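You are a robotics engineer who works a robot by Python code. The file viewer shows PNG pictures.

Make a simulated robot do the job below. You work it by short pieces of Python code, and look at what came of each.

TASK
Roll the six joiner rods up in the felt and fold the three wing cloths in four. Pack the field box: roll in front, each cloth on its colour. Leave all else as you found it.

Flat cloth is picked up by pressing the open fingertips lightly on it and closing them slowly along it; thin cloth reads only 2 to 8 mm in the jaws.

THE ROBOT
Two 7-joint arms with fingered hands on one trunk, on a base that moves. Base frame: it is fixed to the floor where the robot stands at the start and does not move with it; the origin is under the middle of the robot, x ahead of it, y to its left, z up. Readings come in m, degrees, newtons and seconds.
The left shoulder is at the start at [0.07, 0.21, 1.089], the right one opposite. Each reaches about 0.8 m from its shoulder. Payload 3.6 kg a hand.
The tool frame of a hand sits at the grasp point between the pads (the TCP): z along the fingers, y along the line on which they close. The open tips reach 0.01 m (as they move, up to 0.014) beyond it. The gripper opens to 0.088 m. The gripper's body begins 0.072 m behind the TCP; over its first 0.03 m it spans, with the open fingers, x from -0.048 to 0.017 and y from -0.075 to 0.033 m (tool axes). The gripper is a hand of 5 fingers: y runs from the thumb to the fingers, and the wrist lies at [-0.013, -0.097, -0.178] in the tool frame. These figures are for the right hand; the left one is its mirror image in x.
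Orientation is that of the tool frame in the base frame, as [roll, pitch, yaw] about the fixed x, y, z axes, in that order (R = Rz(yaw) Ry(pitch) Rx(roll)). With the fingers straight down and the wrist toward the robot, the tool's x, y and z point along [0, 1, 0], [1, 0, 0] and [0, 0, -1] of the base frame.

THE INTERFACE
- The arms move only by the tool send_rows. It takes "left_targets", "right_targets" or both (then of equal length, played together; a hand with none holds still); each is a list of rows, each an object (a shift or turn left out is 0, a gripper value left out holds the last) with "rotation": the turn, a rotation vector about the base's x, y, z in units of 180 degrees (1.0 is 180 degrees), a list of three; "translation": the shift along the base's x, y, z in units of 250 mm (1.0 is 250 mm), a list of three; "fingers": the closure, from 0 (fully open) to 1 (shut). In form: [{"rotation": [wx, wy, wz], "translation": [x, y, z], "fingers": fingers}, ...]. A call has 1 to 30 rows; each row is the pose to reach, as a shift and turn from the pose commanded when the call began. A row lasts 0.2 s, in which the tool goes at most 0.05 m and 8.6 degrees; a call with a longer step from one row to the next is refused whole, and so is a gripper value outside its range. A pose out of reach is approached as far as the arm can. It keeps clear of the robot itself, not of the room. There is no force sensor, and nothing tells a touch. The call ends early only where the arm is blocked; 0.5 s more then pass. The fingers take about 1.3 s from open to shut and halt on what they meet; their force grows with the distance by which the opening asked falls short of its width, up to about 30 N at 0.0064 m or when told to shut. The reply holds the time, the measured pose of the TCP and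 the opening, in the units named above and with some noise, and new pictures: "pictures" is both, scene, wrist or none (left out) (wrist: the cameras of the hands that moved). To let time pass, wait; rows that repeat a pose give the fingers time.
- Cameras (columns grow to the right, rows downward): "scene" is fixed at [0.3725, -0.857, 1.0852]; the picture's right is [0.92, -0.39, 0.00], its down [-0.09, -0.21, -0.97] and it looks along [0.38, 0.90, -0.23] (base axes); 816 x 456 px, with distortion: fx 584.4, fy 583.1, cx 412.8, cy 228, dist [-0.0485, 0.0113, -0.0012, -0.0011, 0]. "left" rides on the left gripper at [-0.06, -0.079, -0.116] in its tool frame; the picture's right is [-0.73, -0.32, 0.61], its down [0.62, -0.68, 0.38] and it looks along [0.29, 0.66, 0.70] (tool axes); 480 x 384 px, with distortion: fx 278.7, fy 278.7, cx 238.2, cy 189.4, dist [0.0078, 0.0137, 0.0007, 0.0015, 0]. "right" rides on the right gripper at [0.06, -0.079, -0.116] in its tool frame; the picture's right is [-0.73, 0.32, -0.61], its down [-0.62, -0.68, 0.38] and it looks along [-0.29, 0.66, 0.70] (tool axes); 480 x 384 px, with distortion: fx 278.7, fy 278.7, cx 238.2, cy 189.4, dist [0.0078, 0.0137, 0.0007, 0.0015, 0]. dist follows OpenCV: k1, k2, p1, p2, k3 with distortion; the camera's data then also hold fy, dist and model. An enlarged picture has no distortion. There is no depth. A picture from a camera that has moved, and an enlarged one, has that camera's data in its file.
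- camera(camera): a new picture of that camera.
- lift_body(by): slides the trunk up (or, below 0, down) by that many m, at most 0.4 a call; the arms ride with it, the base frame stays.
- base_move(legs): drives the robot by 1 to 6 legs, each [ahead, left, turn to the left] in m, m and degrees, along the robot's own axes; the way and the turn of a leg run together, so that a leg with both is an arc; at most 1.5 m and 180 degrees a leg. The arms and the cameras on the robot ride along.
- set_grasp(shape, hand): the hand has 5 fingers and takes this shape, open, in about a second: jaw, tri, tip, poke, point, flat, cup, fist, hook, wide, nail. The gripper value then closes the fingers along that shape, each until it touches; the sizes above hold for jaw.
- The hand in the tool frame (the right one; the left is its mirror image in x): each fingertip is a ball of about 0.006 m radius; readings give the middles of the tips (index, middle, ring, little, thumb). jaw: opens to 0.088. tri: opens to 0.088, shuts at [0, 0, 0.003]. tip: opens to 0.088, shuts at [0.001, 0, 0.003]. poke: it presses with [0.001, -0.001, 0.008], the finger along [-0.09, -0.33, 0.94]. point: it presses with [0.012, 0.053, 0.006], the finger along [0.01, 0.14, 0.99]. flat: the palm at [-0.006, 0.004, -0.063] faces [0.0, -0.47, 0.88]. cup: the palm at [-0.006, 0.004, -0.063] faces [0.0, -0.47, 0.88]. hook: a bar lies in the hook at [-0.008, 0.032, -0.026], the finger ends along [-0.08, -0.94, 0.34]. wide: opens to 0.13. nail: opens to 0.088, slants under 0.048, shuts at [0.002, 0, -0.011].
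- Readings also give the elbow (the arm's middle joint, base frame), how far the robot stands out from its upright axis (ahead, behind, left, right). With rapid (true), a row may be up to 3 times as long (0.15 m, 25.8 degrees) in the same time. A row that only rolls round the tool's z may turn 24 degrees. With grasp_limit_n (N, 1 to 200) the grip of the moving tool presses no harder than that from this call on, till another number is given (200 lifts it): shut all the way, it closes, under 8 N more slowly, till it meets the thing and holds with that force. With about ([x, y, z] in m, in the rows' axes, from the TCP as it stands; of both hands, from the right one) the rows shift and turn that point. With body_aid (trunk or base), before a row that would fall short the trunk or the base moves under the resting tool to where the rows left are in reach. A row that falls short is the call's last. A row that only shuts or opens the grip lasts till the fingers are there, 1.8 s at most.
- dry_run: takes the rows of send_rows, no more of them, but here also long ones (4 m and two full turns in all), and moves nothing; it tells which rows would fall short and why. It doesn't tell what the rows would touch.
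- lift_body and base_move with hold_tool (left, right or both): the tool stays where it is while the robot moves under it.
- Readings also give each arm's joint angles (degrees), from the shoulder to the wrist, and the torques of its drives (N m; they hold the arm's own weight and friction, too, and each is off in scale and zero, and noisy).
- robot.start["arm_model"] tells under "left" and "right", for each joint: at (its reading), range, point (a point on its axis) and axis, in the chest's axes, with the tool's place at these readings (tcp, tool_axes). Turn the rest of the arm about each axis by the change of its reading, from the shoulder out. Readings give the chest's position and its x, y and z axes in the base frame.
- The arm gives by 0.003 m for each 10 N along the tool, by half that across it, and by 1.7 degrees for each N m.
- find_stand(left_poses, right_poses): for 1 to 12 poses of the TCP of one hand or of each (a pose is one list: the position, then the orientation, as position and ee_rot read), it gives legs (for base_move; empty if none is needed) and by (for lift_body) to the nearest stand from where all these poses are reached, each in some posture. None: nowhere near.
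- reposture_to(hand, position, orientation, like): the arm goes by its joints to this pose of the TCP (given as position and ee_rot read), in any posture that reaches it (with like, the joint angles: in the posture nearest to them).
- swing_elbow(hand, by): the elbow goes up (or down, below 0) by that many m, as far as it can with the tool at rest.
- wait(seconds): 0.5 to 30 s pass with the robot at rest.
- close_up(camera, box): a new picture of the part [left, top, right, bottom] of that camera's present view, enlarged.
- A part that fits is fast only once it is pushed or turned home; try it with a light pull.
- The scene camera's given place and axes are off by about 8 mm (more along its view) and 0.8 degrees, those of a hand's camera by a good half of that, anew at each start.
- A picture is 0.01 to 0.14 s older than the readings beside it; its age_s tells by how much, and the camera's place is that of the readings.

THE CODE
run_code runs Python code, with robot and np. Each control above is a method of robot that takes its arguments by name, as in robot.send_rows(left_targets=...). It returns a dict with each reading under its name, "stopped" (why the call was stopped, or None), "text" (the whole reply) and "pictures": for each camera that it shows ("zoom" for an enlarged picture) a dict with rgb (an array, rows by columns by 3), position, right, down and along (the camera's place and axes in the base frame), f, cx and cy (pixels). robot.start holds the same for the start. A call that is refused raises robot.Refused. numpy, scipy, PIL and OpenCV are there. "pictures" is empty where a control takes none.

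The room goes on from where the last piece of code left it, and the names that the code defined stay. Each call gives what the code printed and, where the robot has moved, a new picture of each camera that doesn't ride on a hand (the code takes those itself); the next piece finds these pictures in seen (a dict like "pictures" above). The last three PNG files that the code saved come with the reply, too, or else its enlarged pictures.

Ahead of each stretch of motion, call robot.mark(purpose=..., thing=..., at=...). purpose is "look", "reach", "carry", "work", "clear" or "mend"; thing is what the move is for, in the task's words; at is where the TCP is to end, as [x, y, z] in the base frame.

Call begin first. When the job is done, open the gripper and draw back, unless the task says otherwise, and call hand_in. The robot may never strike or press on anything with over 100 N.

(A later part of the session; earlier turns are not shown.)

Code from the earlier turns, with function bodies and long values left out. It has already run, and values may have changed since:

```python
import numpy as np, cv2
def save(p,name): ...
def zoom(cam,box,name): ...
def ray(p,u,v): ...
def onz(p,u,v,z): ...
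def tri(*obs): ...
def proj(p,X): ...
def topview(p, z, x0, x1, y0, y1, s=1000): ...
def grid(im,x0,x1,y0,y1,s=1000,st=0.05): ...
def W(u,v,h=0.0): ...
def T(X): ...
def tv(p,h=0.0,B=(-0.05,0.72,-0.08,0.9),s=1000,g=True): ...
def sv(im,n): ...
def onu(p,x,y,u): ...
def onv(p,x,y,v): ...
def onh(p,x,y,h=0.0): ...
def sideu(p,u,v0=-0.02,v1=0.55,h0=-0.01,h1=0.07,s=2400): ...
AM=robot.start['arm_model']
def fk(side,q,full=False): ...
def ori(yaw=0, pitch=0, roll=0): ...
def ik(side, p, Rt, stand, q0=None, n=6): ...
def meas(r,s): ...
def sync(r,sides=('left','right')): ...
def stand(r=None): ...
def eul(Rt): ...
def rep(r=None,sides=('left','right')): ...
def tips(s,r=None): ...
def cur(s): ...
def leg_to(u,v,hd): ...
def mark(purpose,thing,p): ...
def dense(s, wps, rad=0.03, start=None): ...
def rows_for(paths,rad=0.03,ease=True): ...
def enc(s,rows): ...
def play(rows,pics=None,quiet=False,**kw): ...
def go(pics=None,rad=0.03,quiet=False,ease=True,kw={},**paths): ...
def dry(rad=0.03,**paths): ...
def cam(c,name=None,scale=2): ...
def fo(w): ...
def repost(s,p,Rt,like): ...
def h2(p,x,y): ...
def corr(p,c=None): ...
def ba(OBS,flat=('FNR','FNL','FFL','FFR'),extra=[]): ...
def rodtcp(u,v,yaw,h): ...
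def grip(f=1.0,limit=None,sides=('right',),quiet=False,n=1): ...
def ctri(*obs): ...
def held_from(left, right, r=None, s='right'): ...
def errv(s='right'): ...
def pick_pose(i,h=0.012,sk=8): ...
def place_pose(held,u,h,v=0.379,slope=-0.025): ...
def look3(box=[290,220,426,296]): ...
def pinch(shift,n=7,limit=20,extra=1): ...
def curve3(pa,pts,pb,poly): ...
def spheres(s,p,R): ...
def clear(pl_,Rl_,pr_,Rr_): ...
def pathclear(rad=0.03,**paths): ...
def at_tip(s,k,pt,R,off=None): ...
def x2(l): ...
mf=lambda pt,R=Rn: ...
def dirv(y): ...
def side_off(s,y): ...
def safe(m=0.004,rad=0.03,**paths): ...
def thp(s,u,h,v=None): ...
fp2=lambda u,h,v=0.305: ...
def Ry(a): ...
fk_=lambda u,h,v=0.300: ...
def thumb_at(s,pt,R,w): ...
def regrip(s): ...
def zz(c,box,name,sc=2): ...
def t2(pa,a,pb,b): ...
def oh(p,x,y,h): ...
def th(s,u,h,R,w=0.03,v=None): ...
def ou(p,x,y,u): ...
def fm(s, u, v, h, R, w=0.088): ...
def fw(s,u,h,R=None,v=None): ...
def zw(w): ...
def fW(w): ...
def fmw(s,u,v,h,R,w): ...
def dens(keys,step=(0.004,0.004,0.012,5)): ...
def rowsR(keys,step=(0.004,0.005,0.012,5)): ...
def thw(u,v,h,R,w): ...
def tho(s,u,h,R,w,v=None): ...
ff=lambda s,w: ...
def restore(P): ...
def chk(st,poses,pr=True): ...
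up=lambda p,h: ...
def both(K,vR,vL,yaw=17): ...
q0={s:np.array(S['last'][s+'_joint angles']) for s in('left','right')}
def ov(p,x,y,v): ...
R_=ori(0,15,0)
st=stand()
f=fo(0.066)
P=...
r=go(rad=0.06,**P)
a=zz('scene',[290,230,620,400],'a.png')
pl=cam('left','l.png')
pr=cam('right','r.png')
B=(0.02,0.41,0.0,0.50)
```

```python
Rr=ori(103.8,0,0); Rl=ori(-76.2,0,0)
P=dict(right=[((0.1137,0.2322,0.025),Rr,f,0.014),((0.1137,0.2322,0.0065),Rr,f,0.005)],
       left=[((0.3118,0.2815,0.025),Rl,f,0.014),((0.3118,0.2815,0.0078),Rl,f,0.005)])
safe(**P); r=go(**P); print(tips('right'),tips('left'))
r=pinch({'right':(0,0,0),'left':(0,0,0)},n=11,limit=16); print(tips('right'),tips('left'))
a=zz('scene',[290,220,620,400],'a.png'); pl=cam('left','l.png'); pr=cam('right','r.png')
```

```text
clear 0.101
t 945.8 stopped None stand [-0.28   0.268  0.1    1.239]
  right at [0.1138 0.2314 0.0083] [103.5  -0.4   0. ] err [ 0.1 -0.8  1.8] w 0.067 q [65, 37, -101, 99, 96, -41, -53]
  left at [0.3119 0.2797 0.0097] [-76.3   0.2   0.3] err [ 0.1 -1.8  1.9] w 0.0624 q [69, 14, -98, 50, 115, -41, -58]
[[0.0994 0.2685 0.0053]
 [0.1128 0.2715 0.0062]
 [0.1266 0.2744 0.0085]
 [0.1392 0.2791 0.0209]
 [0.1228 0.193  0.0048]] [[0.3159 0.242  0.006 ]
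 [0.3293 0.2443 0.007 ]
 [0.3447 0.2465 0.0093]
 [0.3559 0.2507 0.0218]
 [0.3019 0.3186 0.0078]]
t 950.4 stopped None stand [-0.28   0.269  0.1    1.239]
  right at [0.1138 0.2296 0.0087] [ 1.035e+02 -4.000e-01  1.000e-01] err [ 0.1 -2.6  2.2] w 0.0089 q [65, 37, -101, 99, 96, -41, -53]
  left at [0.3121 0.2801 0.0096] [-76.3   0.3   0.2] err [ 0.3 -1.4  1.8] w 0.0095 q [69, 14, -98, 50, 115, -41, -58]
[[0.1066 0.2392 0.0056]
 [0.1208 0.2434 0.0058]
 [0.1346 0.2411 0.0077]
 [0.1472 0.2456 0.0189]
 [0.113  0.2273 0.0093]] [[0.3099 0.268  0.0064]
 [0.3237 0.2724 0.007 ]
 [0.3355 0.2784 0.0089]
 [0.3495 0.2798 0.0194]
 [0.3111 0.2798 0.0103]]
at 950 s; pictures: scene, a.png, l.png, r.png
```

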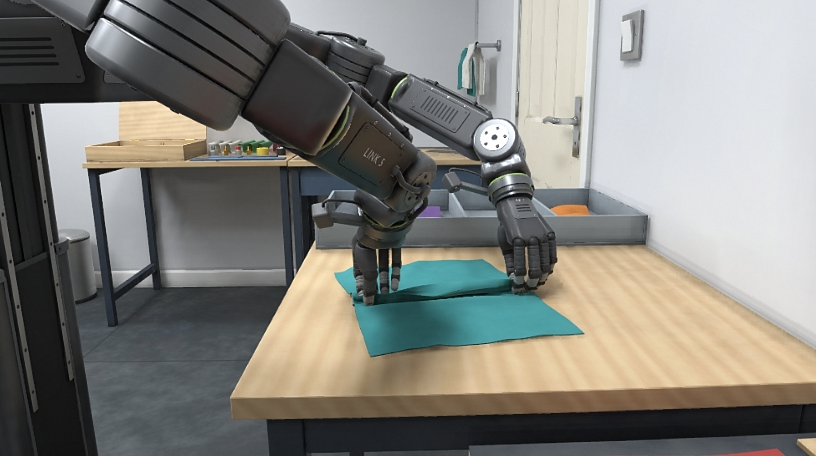

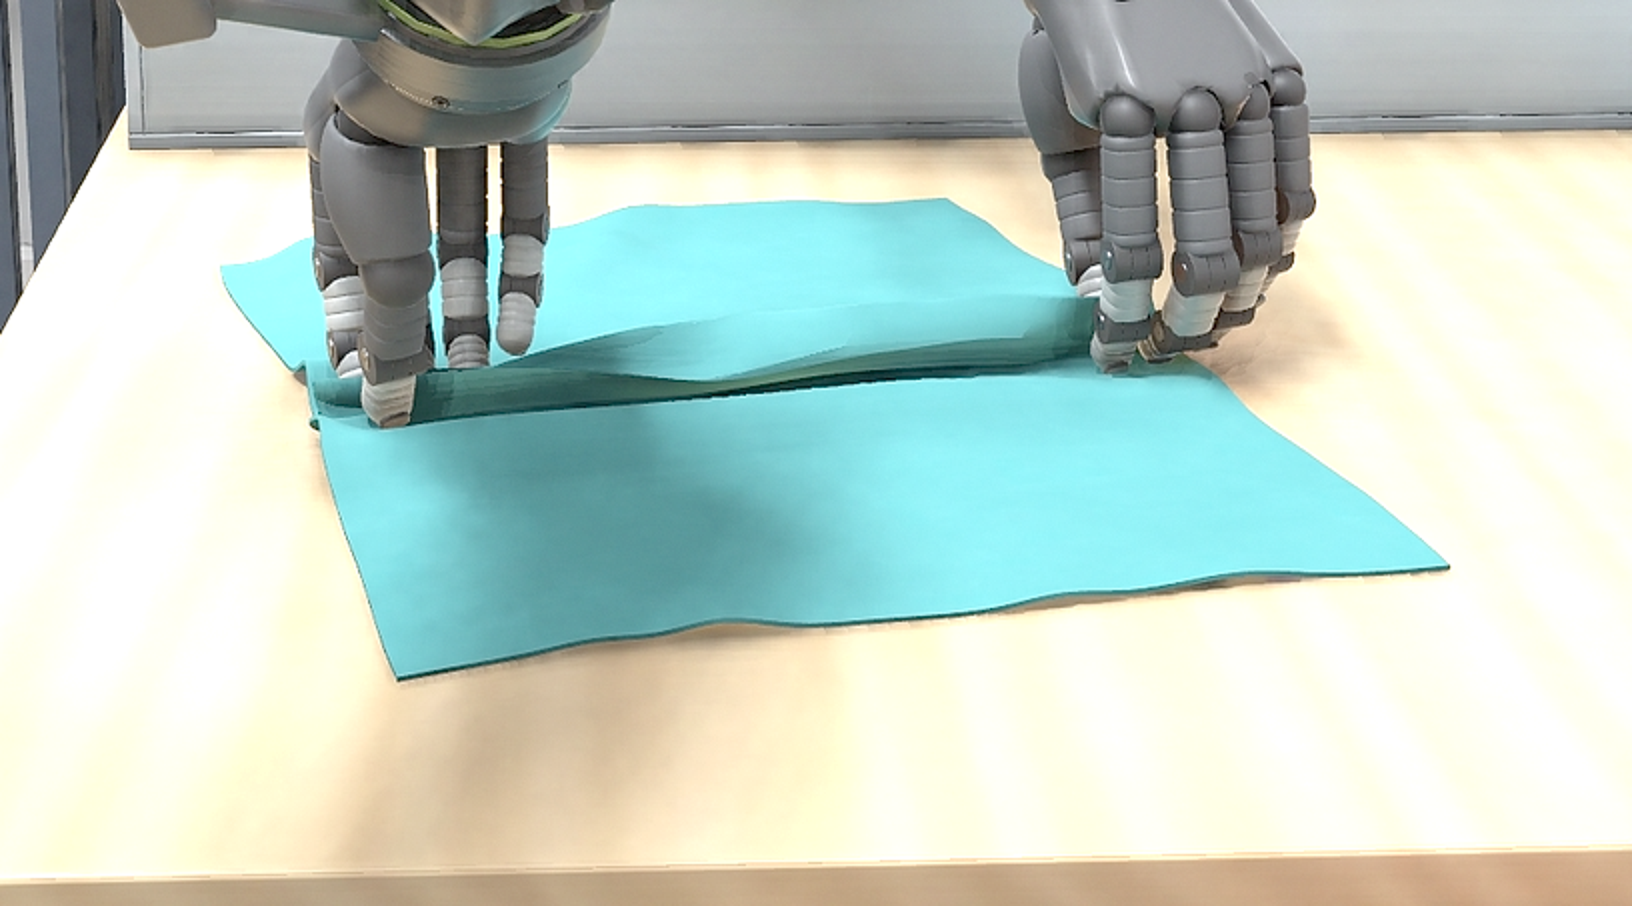

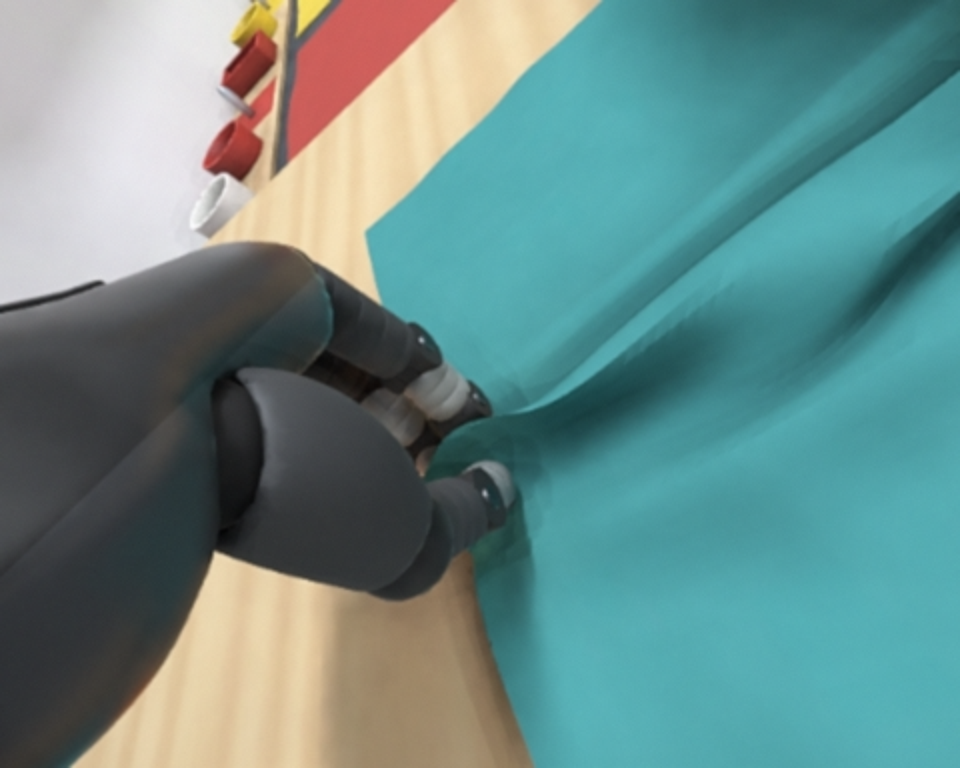

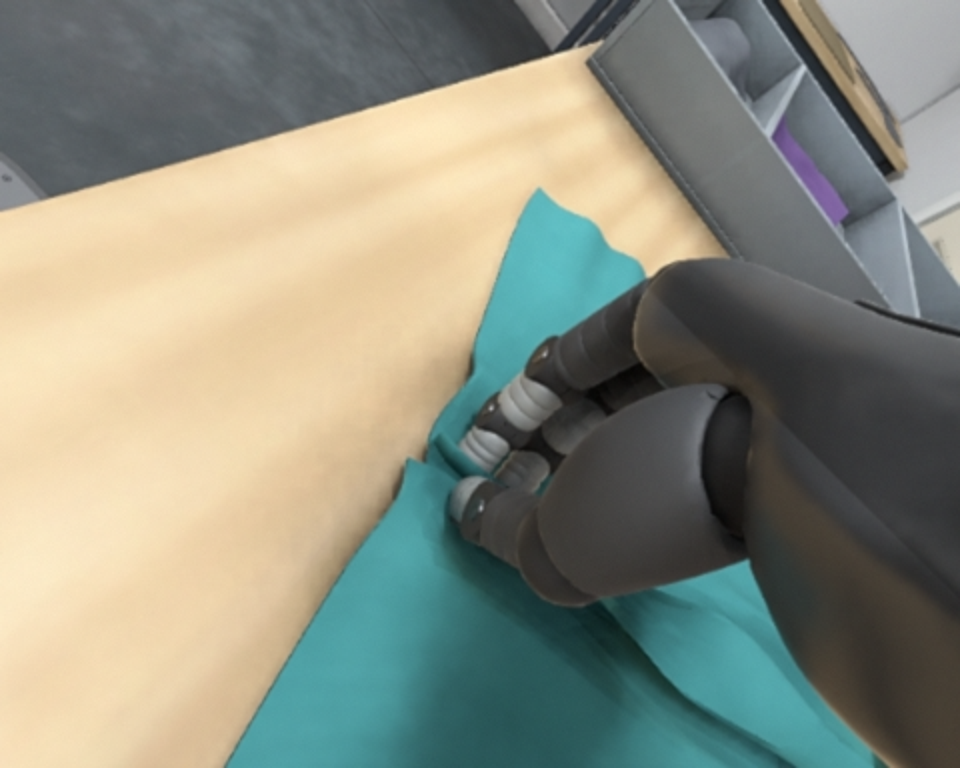

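```python
mark('work','teal wing cloth',(0.177,0.385,0.014))
P=dict(right=[((0.1137,0.2322,0.035),Rr,1,0.007),((0.105,0.222,0.11),ori(100,0,0),1,0.02),((0.075,0.158,0.198),ori(89,0,0),1,0.022)],
       left=[((0.3118,0.2815,0.035),Rl,1,0.007),((0.306,0.257,0.11),ori(-80,0,0),1,0.02),((0.279,0.155,0.198),ori(-89,0,0),1,0.022)])
safe(**P); r=dry(**P); assert 'every row' in r['text']
r=go(**P)
a=zz('scene',[200,120,600,380],'a.png'); pl=cam('left','l.png'); pr=cam('right','r.png')
```

```text
clear 0.097
16 rows: every row is in reach
left fingertips at the last pose, as now bent (base frame): [[0.711, -0.329, 1.016], [0.725, -0.333, 1.017], [0.739, -0.336, 1.018], [0.75, -0.342, 1.029], [0.719, -0.32, 1.02]]
right fingertips at the last pose, as now bent (base frame): [[0.532, -0.231, 1.017], [0.545, -0.237, 1.017], [0.556, -0.246, 1.019], [0.568, -0.25, 1.03], [0.53, -0.245, 1.02]]
t 955.0 stopped None stand [-0.28   0.268  0.1    1.242]
  right at [0.075  0.1546 0.1991] [89.1 -0.5  0.5] err [ 0.  -3.4  1.1] w 0.0066 q [85, 63, -94, 132, 98, -51, -26]
  left at [0.2784 0.1546 0.1973] [-89.    0.1  -0.1] err [-0.6 -0.4 -0.7] w 0.0033 q [89, 5, -98, 60, 118, -53, -43]
at 956 s; pictures: scene, a.png, l.png, r.png
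```

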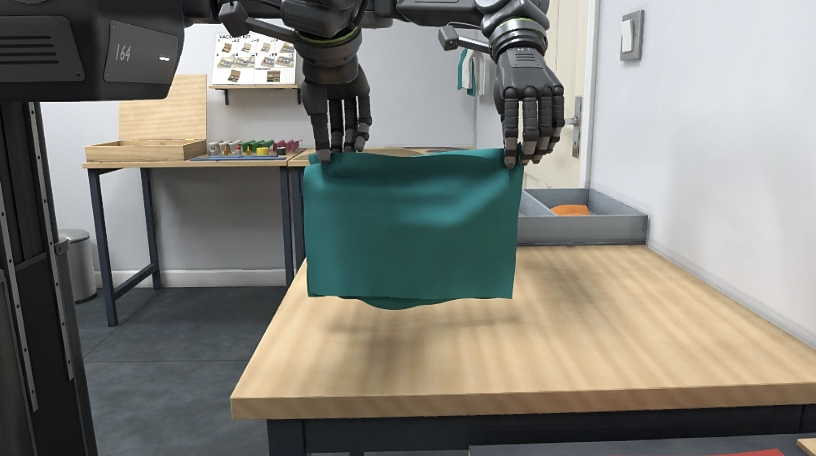

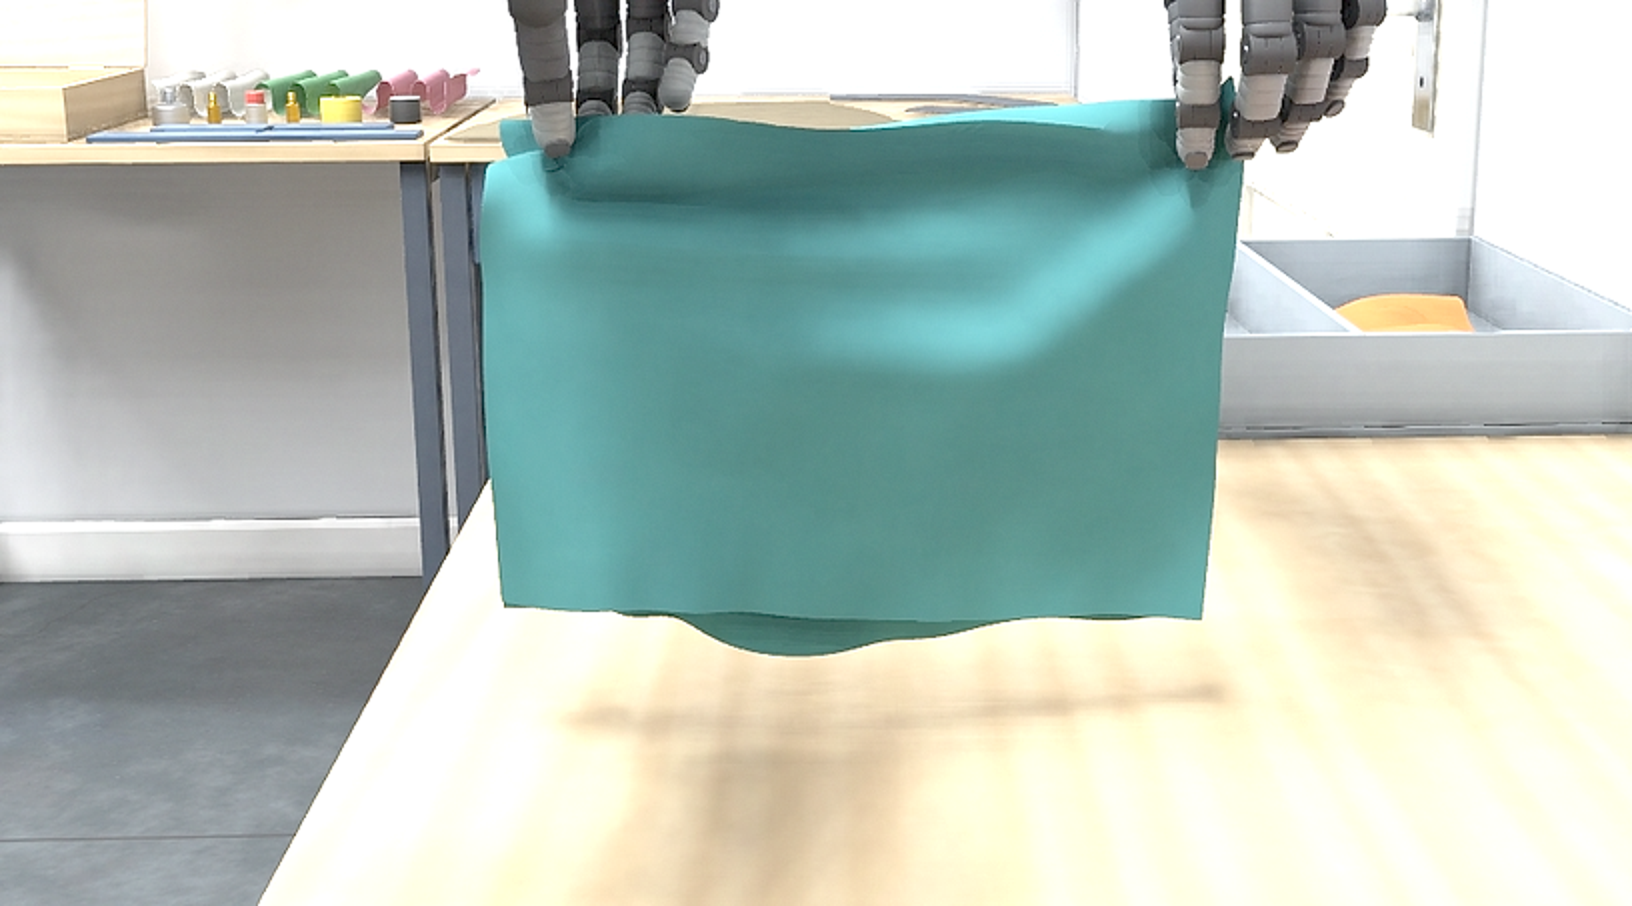

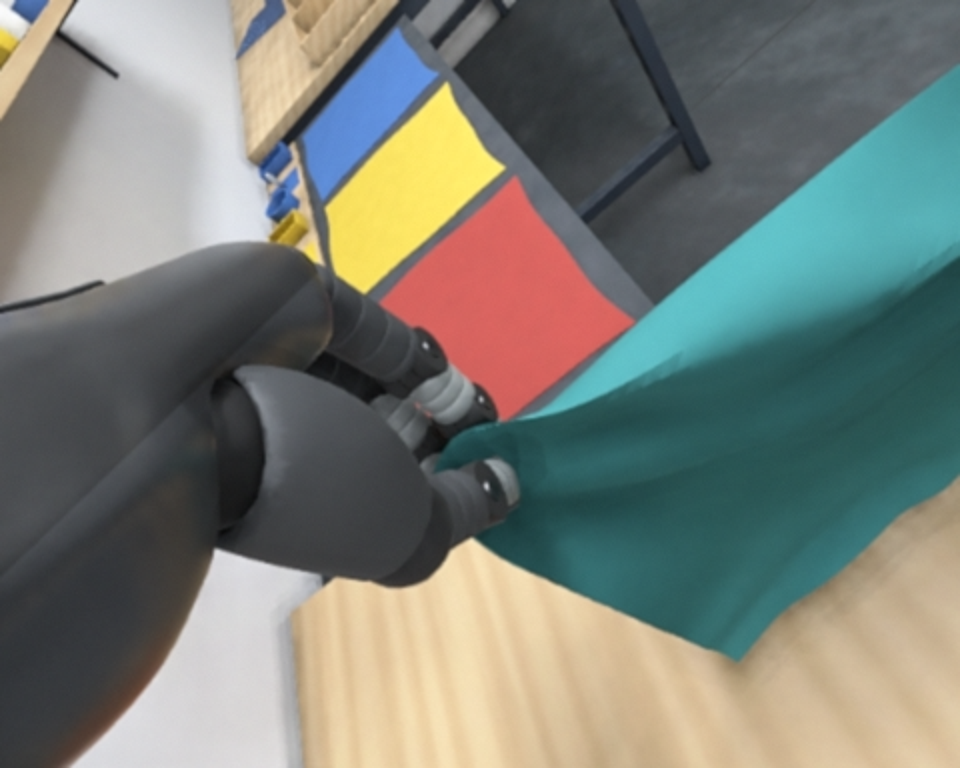

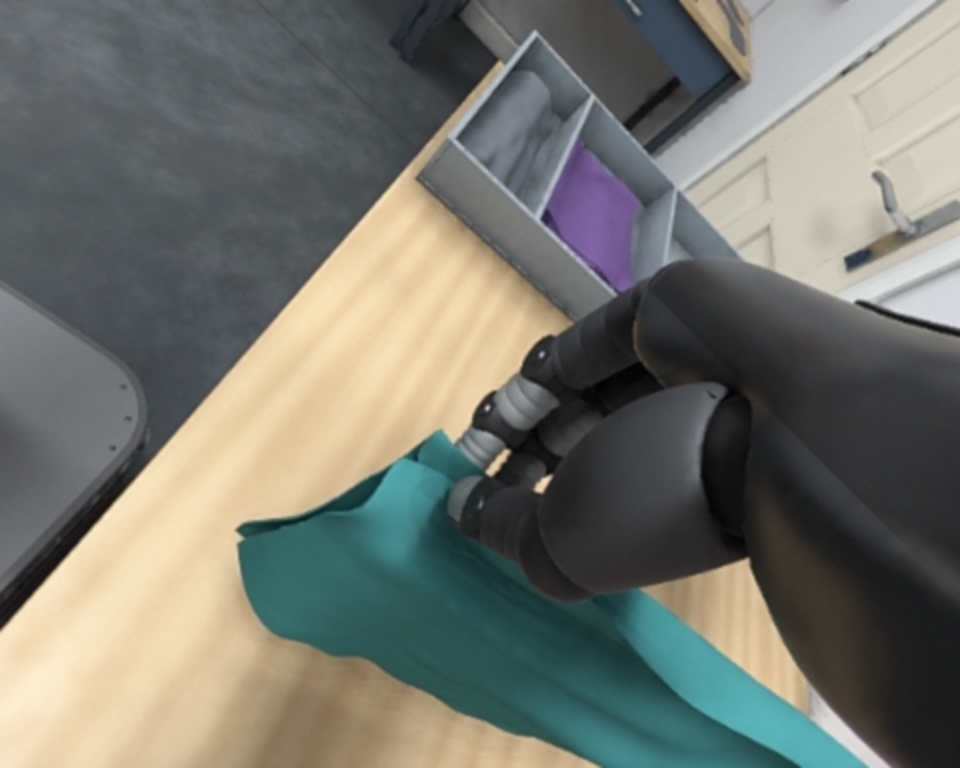

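```python
print(ov(a,505,605,0.15),ov(a,1202,618,0.155),ov(a,800,656,0.16))
K=[(0.178,0.174,2,0.014),(0.215,0.152,4,0.016),(0.27,0.122,8,0.02),(0.33,0.076,12,0.02),(0.368,0.036,15,0.016),(0.385,0.016,15,0.008)]
P=dict(right=[((0.075,v+0.003,h),ori(89,a_,0),1,s_) for v,h,a_,s_ in K],left=[((0.279,v,h),ori(-89,-a_,0),1,s_) for v,h,a_,s_ in K])
safe(**P); r=dry(**P); assert 'every row' in r['text']
r=go(**P)
a=zz('scene',[300,200,560,330],'a.png'); pl=cam('left','l.png'); pr=cam('right','r.png')
```

```text
[0.0517 0.15   0.0459] [0.2809 0.155  0.0368] [0.1475 0.16   0.0232]
clear 0.096
20 rows: every row is in reach
left fingertips at the last pose, as now bent (base frame): [[0.796, -0.116, 0.836], [0.811, -0.118, 0.838], [0.825, -0.119, 0.838], [0.838, -0.122, 0.848], [0.803, -0.107, 0.837]]
right fingertips at the last pose, as now bent (base frame): [[0.615, -0.019, 0.832], [0.629, -0.025, 0.832], [0.64, -0.034, 0.836], [0.654, -0.035, 0.846], [0.616, -0.031, 0.838]]
t 960.9 stopped None stand [-0.28   0.269  0.1    1.239]
  right at [0.0754 0.385  0.0159] [89.2 14.8  0.1] err [ 0.4 -3.  -0.1] w 0.0065 q [70, 5, -106, 93, 65, -52, 6]
  left at [0.2782 0.3833 0.0156] [-89.  -14.8  -0. ] err [-0.8 -1.7 -0.4] w 0.0033 q [60, 31, -83, 54, 131, -56, -93]
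at 961 s; pictures: scene, a.png, l.png, r.png
```

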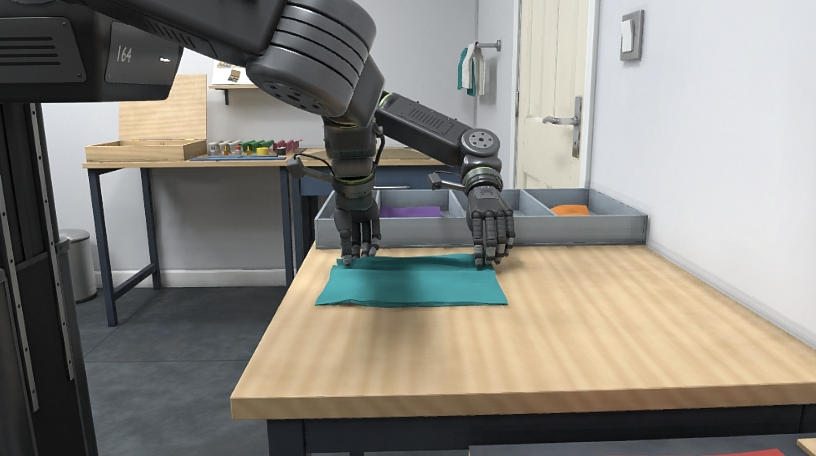

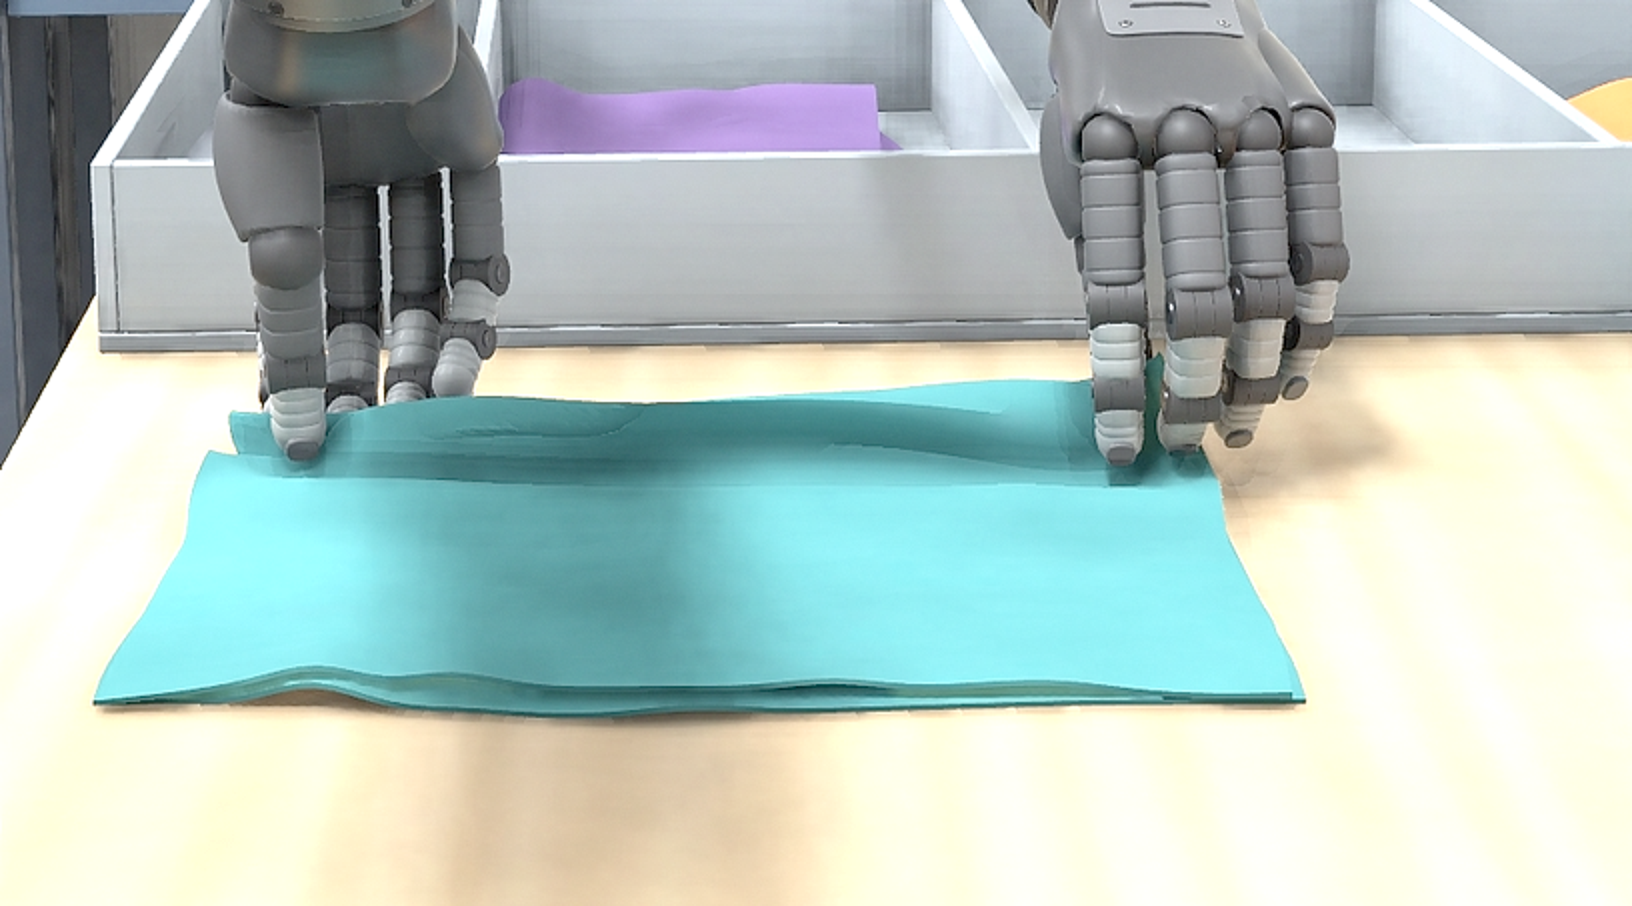

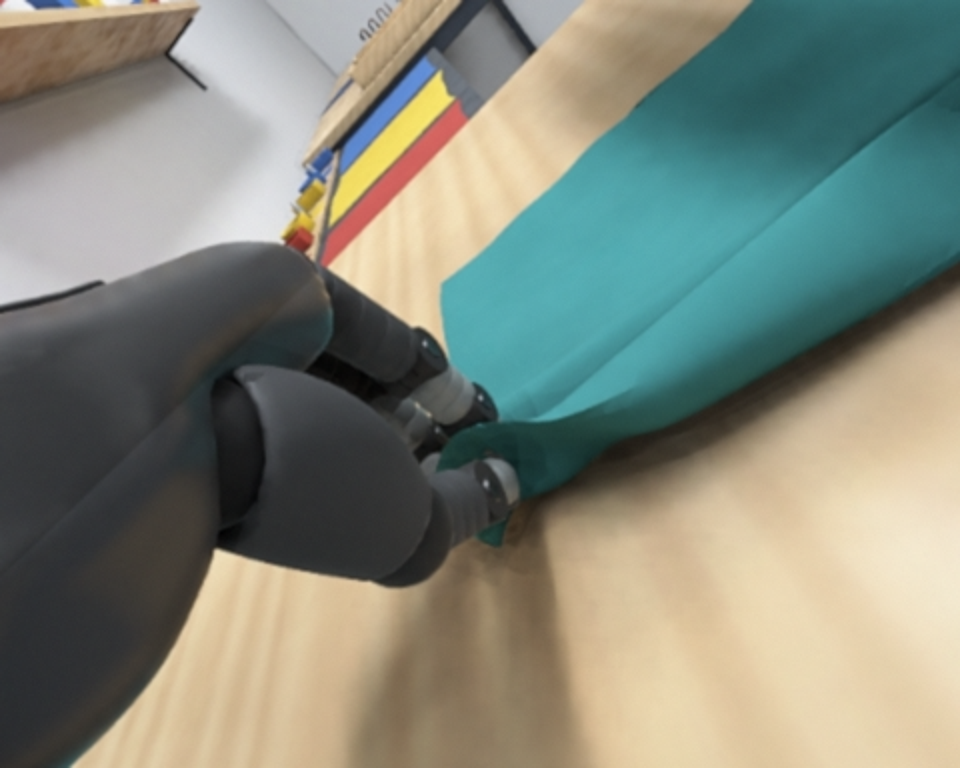

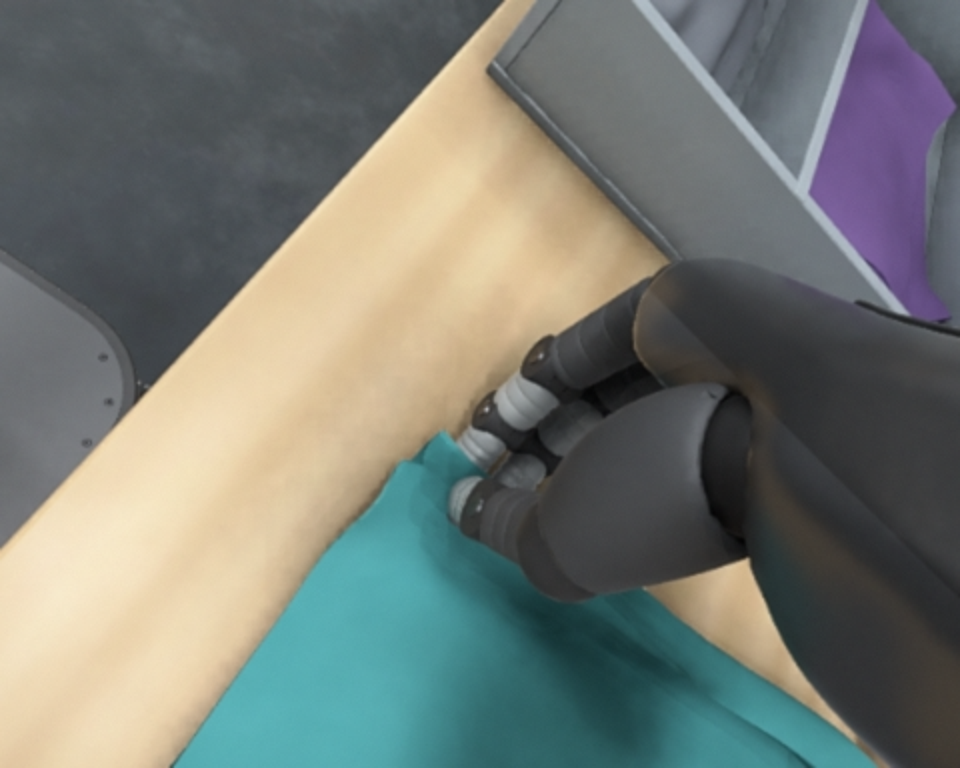

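```python
mark('clear','teal wing cloth',(0.177,0.41,0.06))
f4=fo(0.04)
P={}
for s in ('right','left'):
    p,R=cur(s)
    P[s]=[(p+[0,0.010,0.003],R,f4,0.002),(p+[0,0.026,0.018],R,f4,0.007),(p+[0,0.03,0.05],R,fo(0.05),0.015)]
safe(**P); r=go(**P)
mark('reach','teal wing cloth',(0.172,0.32,0.009))
f=fo(0.068)
P=dict(right=[((0.09,0.33,0.09),ori(62,8,0),fo(0.06),0.03),((0.165,0.242,0.085),ori(17,0,0),f,0.025)],
       left=[((0.25,0.43,0.095),ori(-60,-8,0),fo(0.06),0.03),((0.172,0.398,0.085),ori(-17,0,0),f,0.025)])
safe(rad=0.05,**P); r=dry(0.05,**P); assert 'every row' in r['text']
r=go(rad=0.05,**P)
a=zz('scene',[300,200,560,330],'a.png'); pl=cam('left','l.png'); pr=cam('right','r.png')
B=(0.02,0.33,0.17,0.47)
sv(np.hstack([tv(corr(pl),0.004,B,2400),tv(corr(pr),0.004,B,2400)]),'t.png'); a=zz('scene',[300,200,560,330],'a.png')
```

```text
clear 0.096
t 964.0 stopped None stand [-0.28   0.268  0.1    1.24 ]
  right at [0.0735 0.4162 0.0672] [89.1 14.7  0.1] err [-1.5 -1.8  1.2] w 0.0496 q [74, 1, -103, 93, 70, -56, 8]
  left at [0.2781 0.4142 0.0668] [-89.  -14.8   0.1] err [-0.9 -0.8  0.8] w 0.0496 q [64, 38, -83, 63, 131, -58, -88]
clear 0.032
11 rows: every row is in reach
left fingertips at the last pose, as now bent (base frame): [[0.732, -0.079, 0.903], [0.741, -0.067, 0.903], [0.75, -0.056, 0.906], [0.759, -0.048, 0.916], [0.686, -0.035, 0.904]]
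right fingertips at the last pose, as now bent (base frame): [[0.678, -0.196, 0.904], [0.677, -0.21, 0.903], [0.676, -0.224, 0.907], [0.676, -0.237, 0.917], [0.616, -0.196, 0.903]]
t 966.9 stopped None stand [-0.28   0.269  0.1    1.24 ]
  right at [0.1645 0.2394 0.0851] [17.  -0.4  0. ] err [-0.5 -2.6  0.1] w 0.0693 q [65, 34, -94, 120, 26, -74, 78]
  left at [0.1723 0.397  0.0868] [-16.9   0.    0. ] err [ 0.3 -1.   1.8] w 0.0683 q [71, 52, -100, 124, 29, -61, 73]
at 967 s; pictures: scene, r.png, t.png, a.png
```

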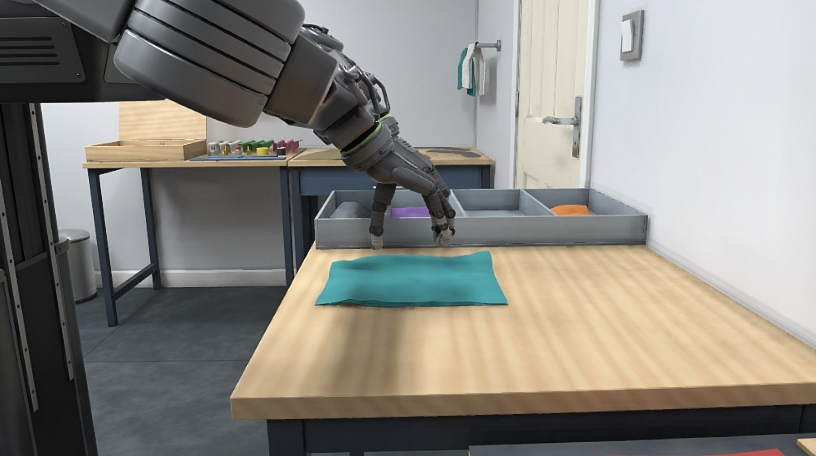

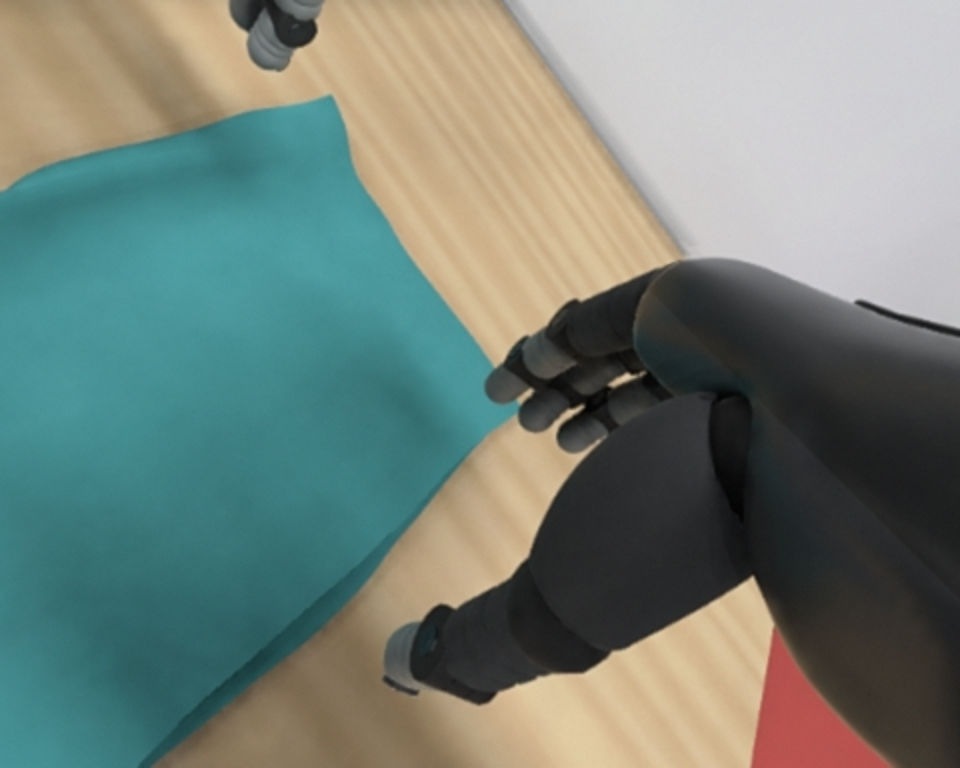

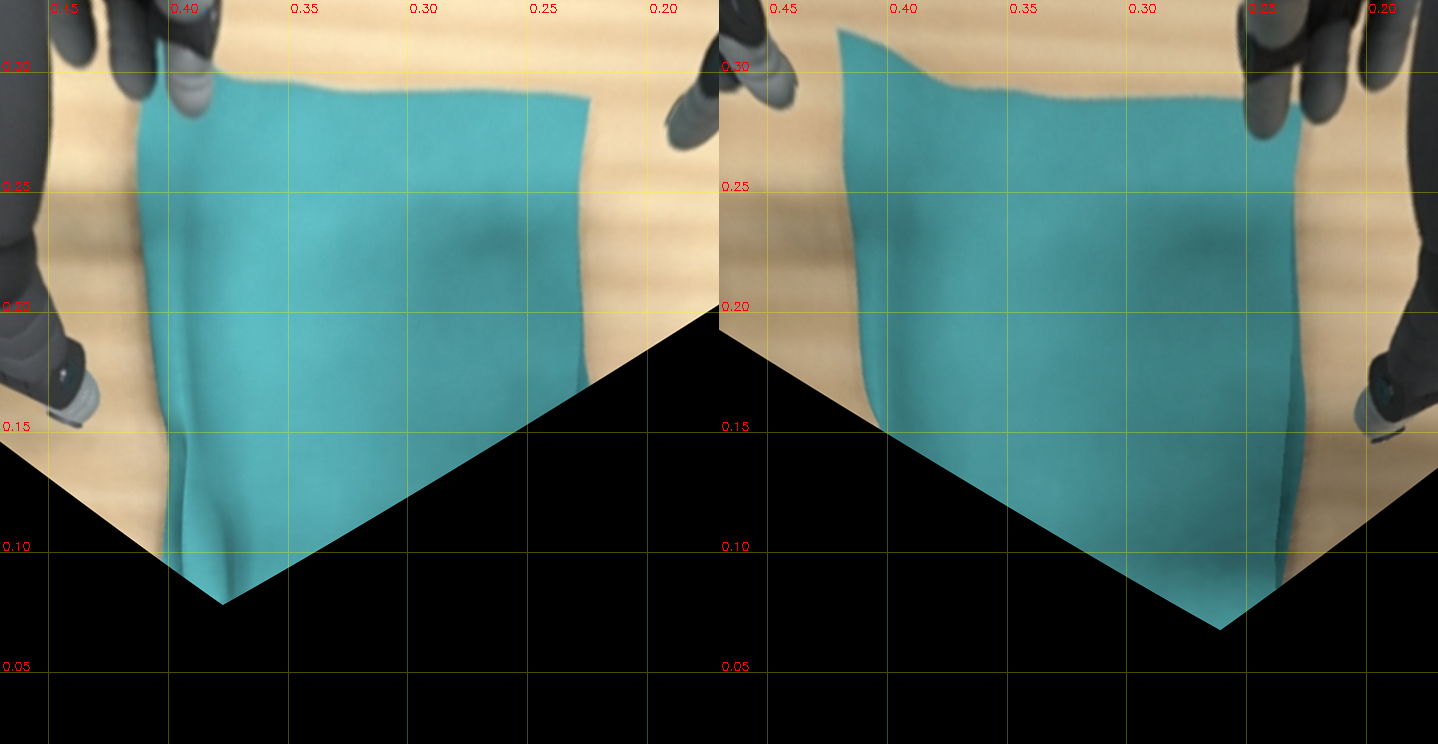

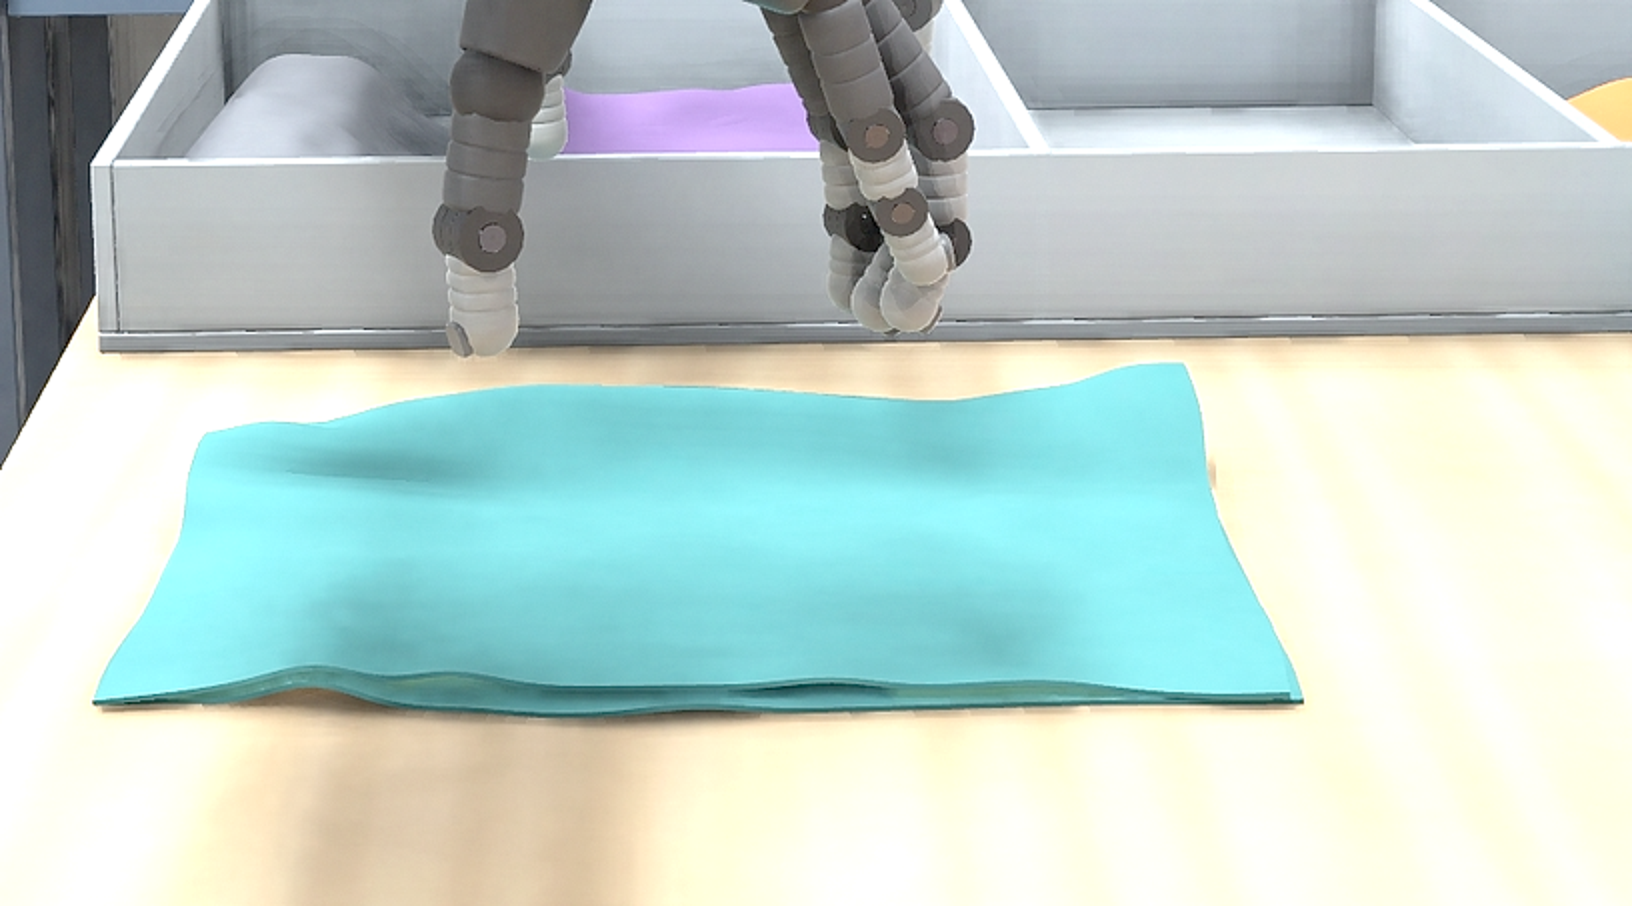

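```python
print('near open',oh(a,95,702,0.002),'far open',oh(a,1295,695,0.003),oh(a,1303,702,0.001))
print('fold near',oh(a,205,433,0.012),oh(a,205,433,0.018),'fold far',t2(a,(1185,364),pr,(332,96)))
print('near edge',oh(a,183,520,0.004))
print('fold top mid',ov(a,540,385,0.392),ov(a,700,388,0.395),ov(a,950,400,0.398))
for dv in (0.122,0.126,0.13):
    print(dv,[clear((0.17,0.25+dv,0.01),ori(-y,0,-ro),(0.17,0.25,0.01),ori(y,0,ro))[0] for y,ro in [(17,0),(17,2),(17,3.5),(15,3.5),(14,5)]])
b=zz('left',[240,200,480,384],'b.png')
```

```text
near open [0.0438 0.2342 0.002 ] far open [0.289  0.2274 0.003 ] [0.2909 0.2286 0.001 ]
fold near [0.0485 0.3959 0.012 ] [0.051  0.3752 0.018 ] fold far (array([0.2923, 0.4045, 0.0245]), np.float64(0.0007))
near edge [0.0481 0.3503 0.004 ]
fold top mid [0.1316 0.392  0.0245] [0.171  0.395  0.0225] [0.2332 0.398  0.0179]
0.122 [np.float64(-0.002), np.float64(0.006), np.float64(0.013), np.float64(0.006), np.float64(0.009)]
0.126 [np.float64(0.002), np.float64(0.01), np.float64(0.017), np.float64(0.01), np.float64(0.013)]
0.13 [np.float64(0.006), np.float64(0.014), np.float64(0.021), np.float64(0.014), np.float64(0.017)]
at 967 s; pictures: b.png
```

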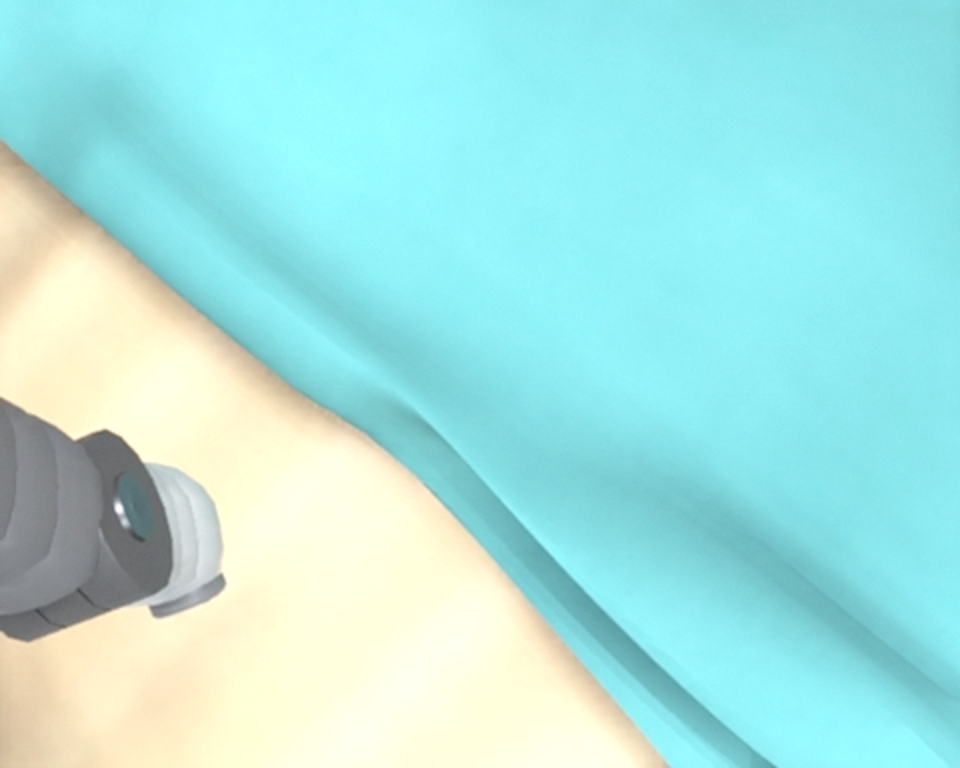

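```python
Rr=ori(17,0,2.5); Rl=ori(-17,0,-2.5)
P=dict(right=[((0.1675,0.2562,0.035),Rr,f,0.014),((0.1675,0.2562,0.0083),Rr,f,0.005)],
       left=[((0.170,0.379,0.035),Rl,f,0.014),((0.170,0.379,0.008),Rl,f,0.005)])
safe(**P); r=go(**P); print(tips('right'),tips('left'))
pl=cam('left','l.png'); pr=cam('right','r.png')
```

```text
clear 0.009
t 969.6 stopped None stand [-0.28   0.268  0.1    1.24 ]
  right at [0.1669 0.2535 0.0108] [17.  -0.6  2.5] err [-0.6 -2.7  2.5] w 0.0689 q [57, 30, -97, 108, 18, -64, 80]
  left at [0.168  0.3766 0.0112] [-16.8   0.2  -2.4] err [-2.  -2.4  3.2] w 0.0683 q [61, 46, -101, 114, 19, -54, 78]
[[0.2032 0.2696 0.0073]
 [0.2068 0.2555 0.0077]
 [0.2124 0.2422 0.0105]
 [0.2147 0.2314 0.0203]
 [0.1279 0.241  0.0073]] [[0.2033 0.3607 0.0082]
 [0.2083 0.3733 0.0071]
 [0.2121 0.3867 0.0093]
 [0.2181 0.4002 0.0221]
 [0.1285 0.388  0.0087]]
at 970 s; pictures: scene, l.png, r.png
```

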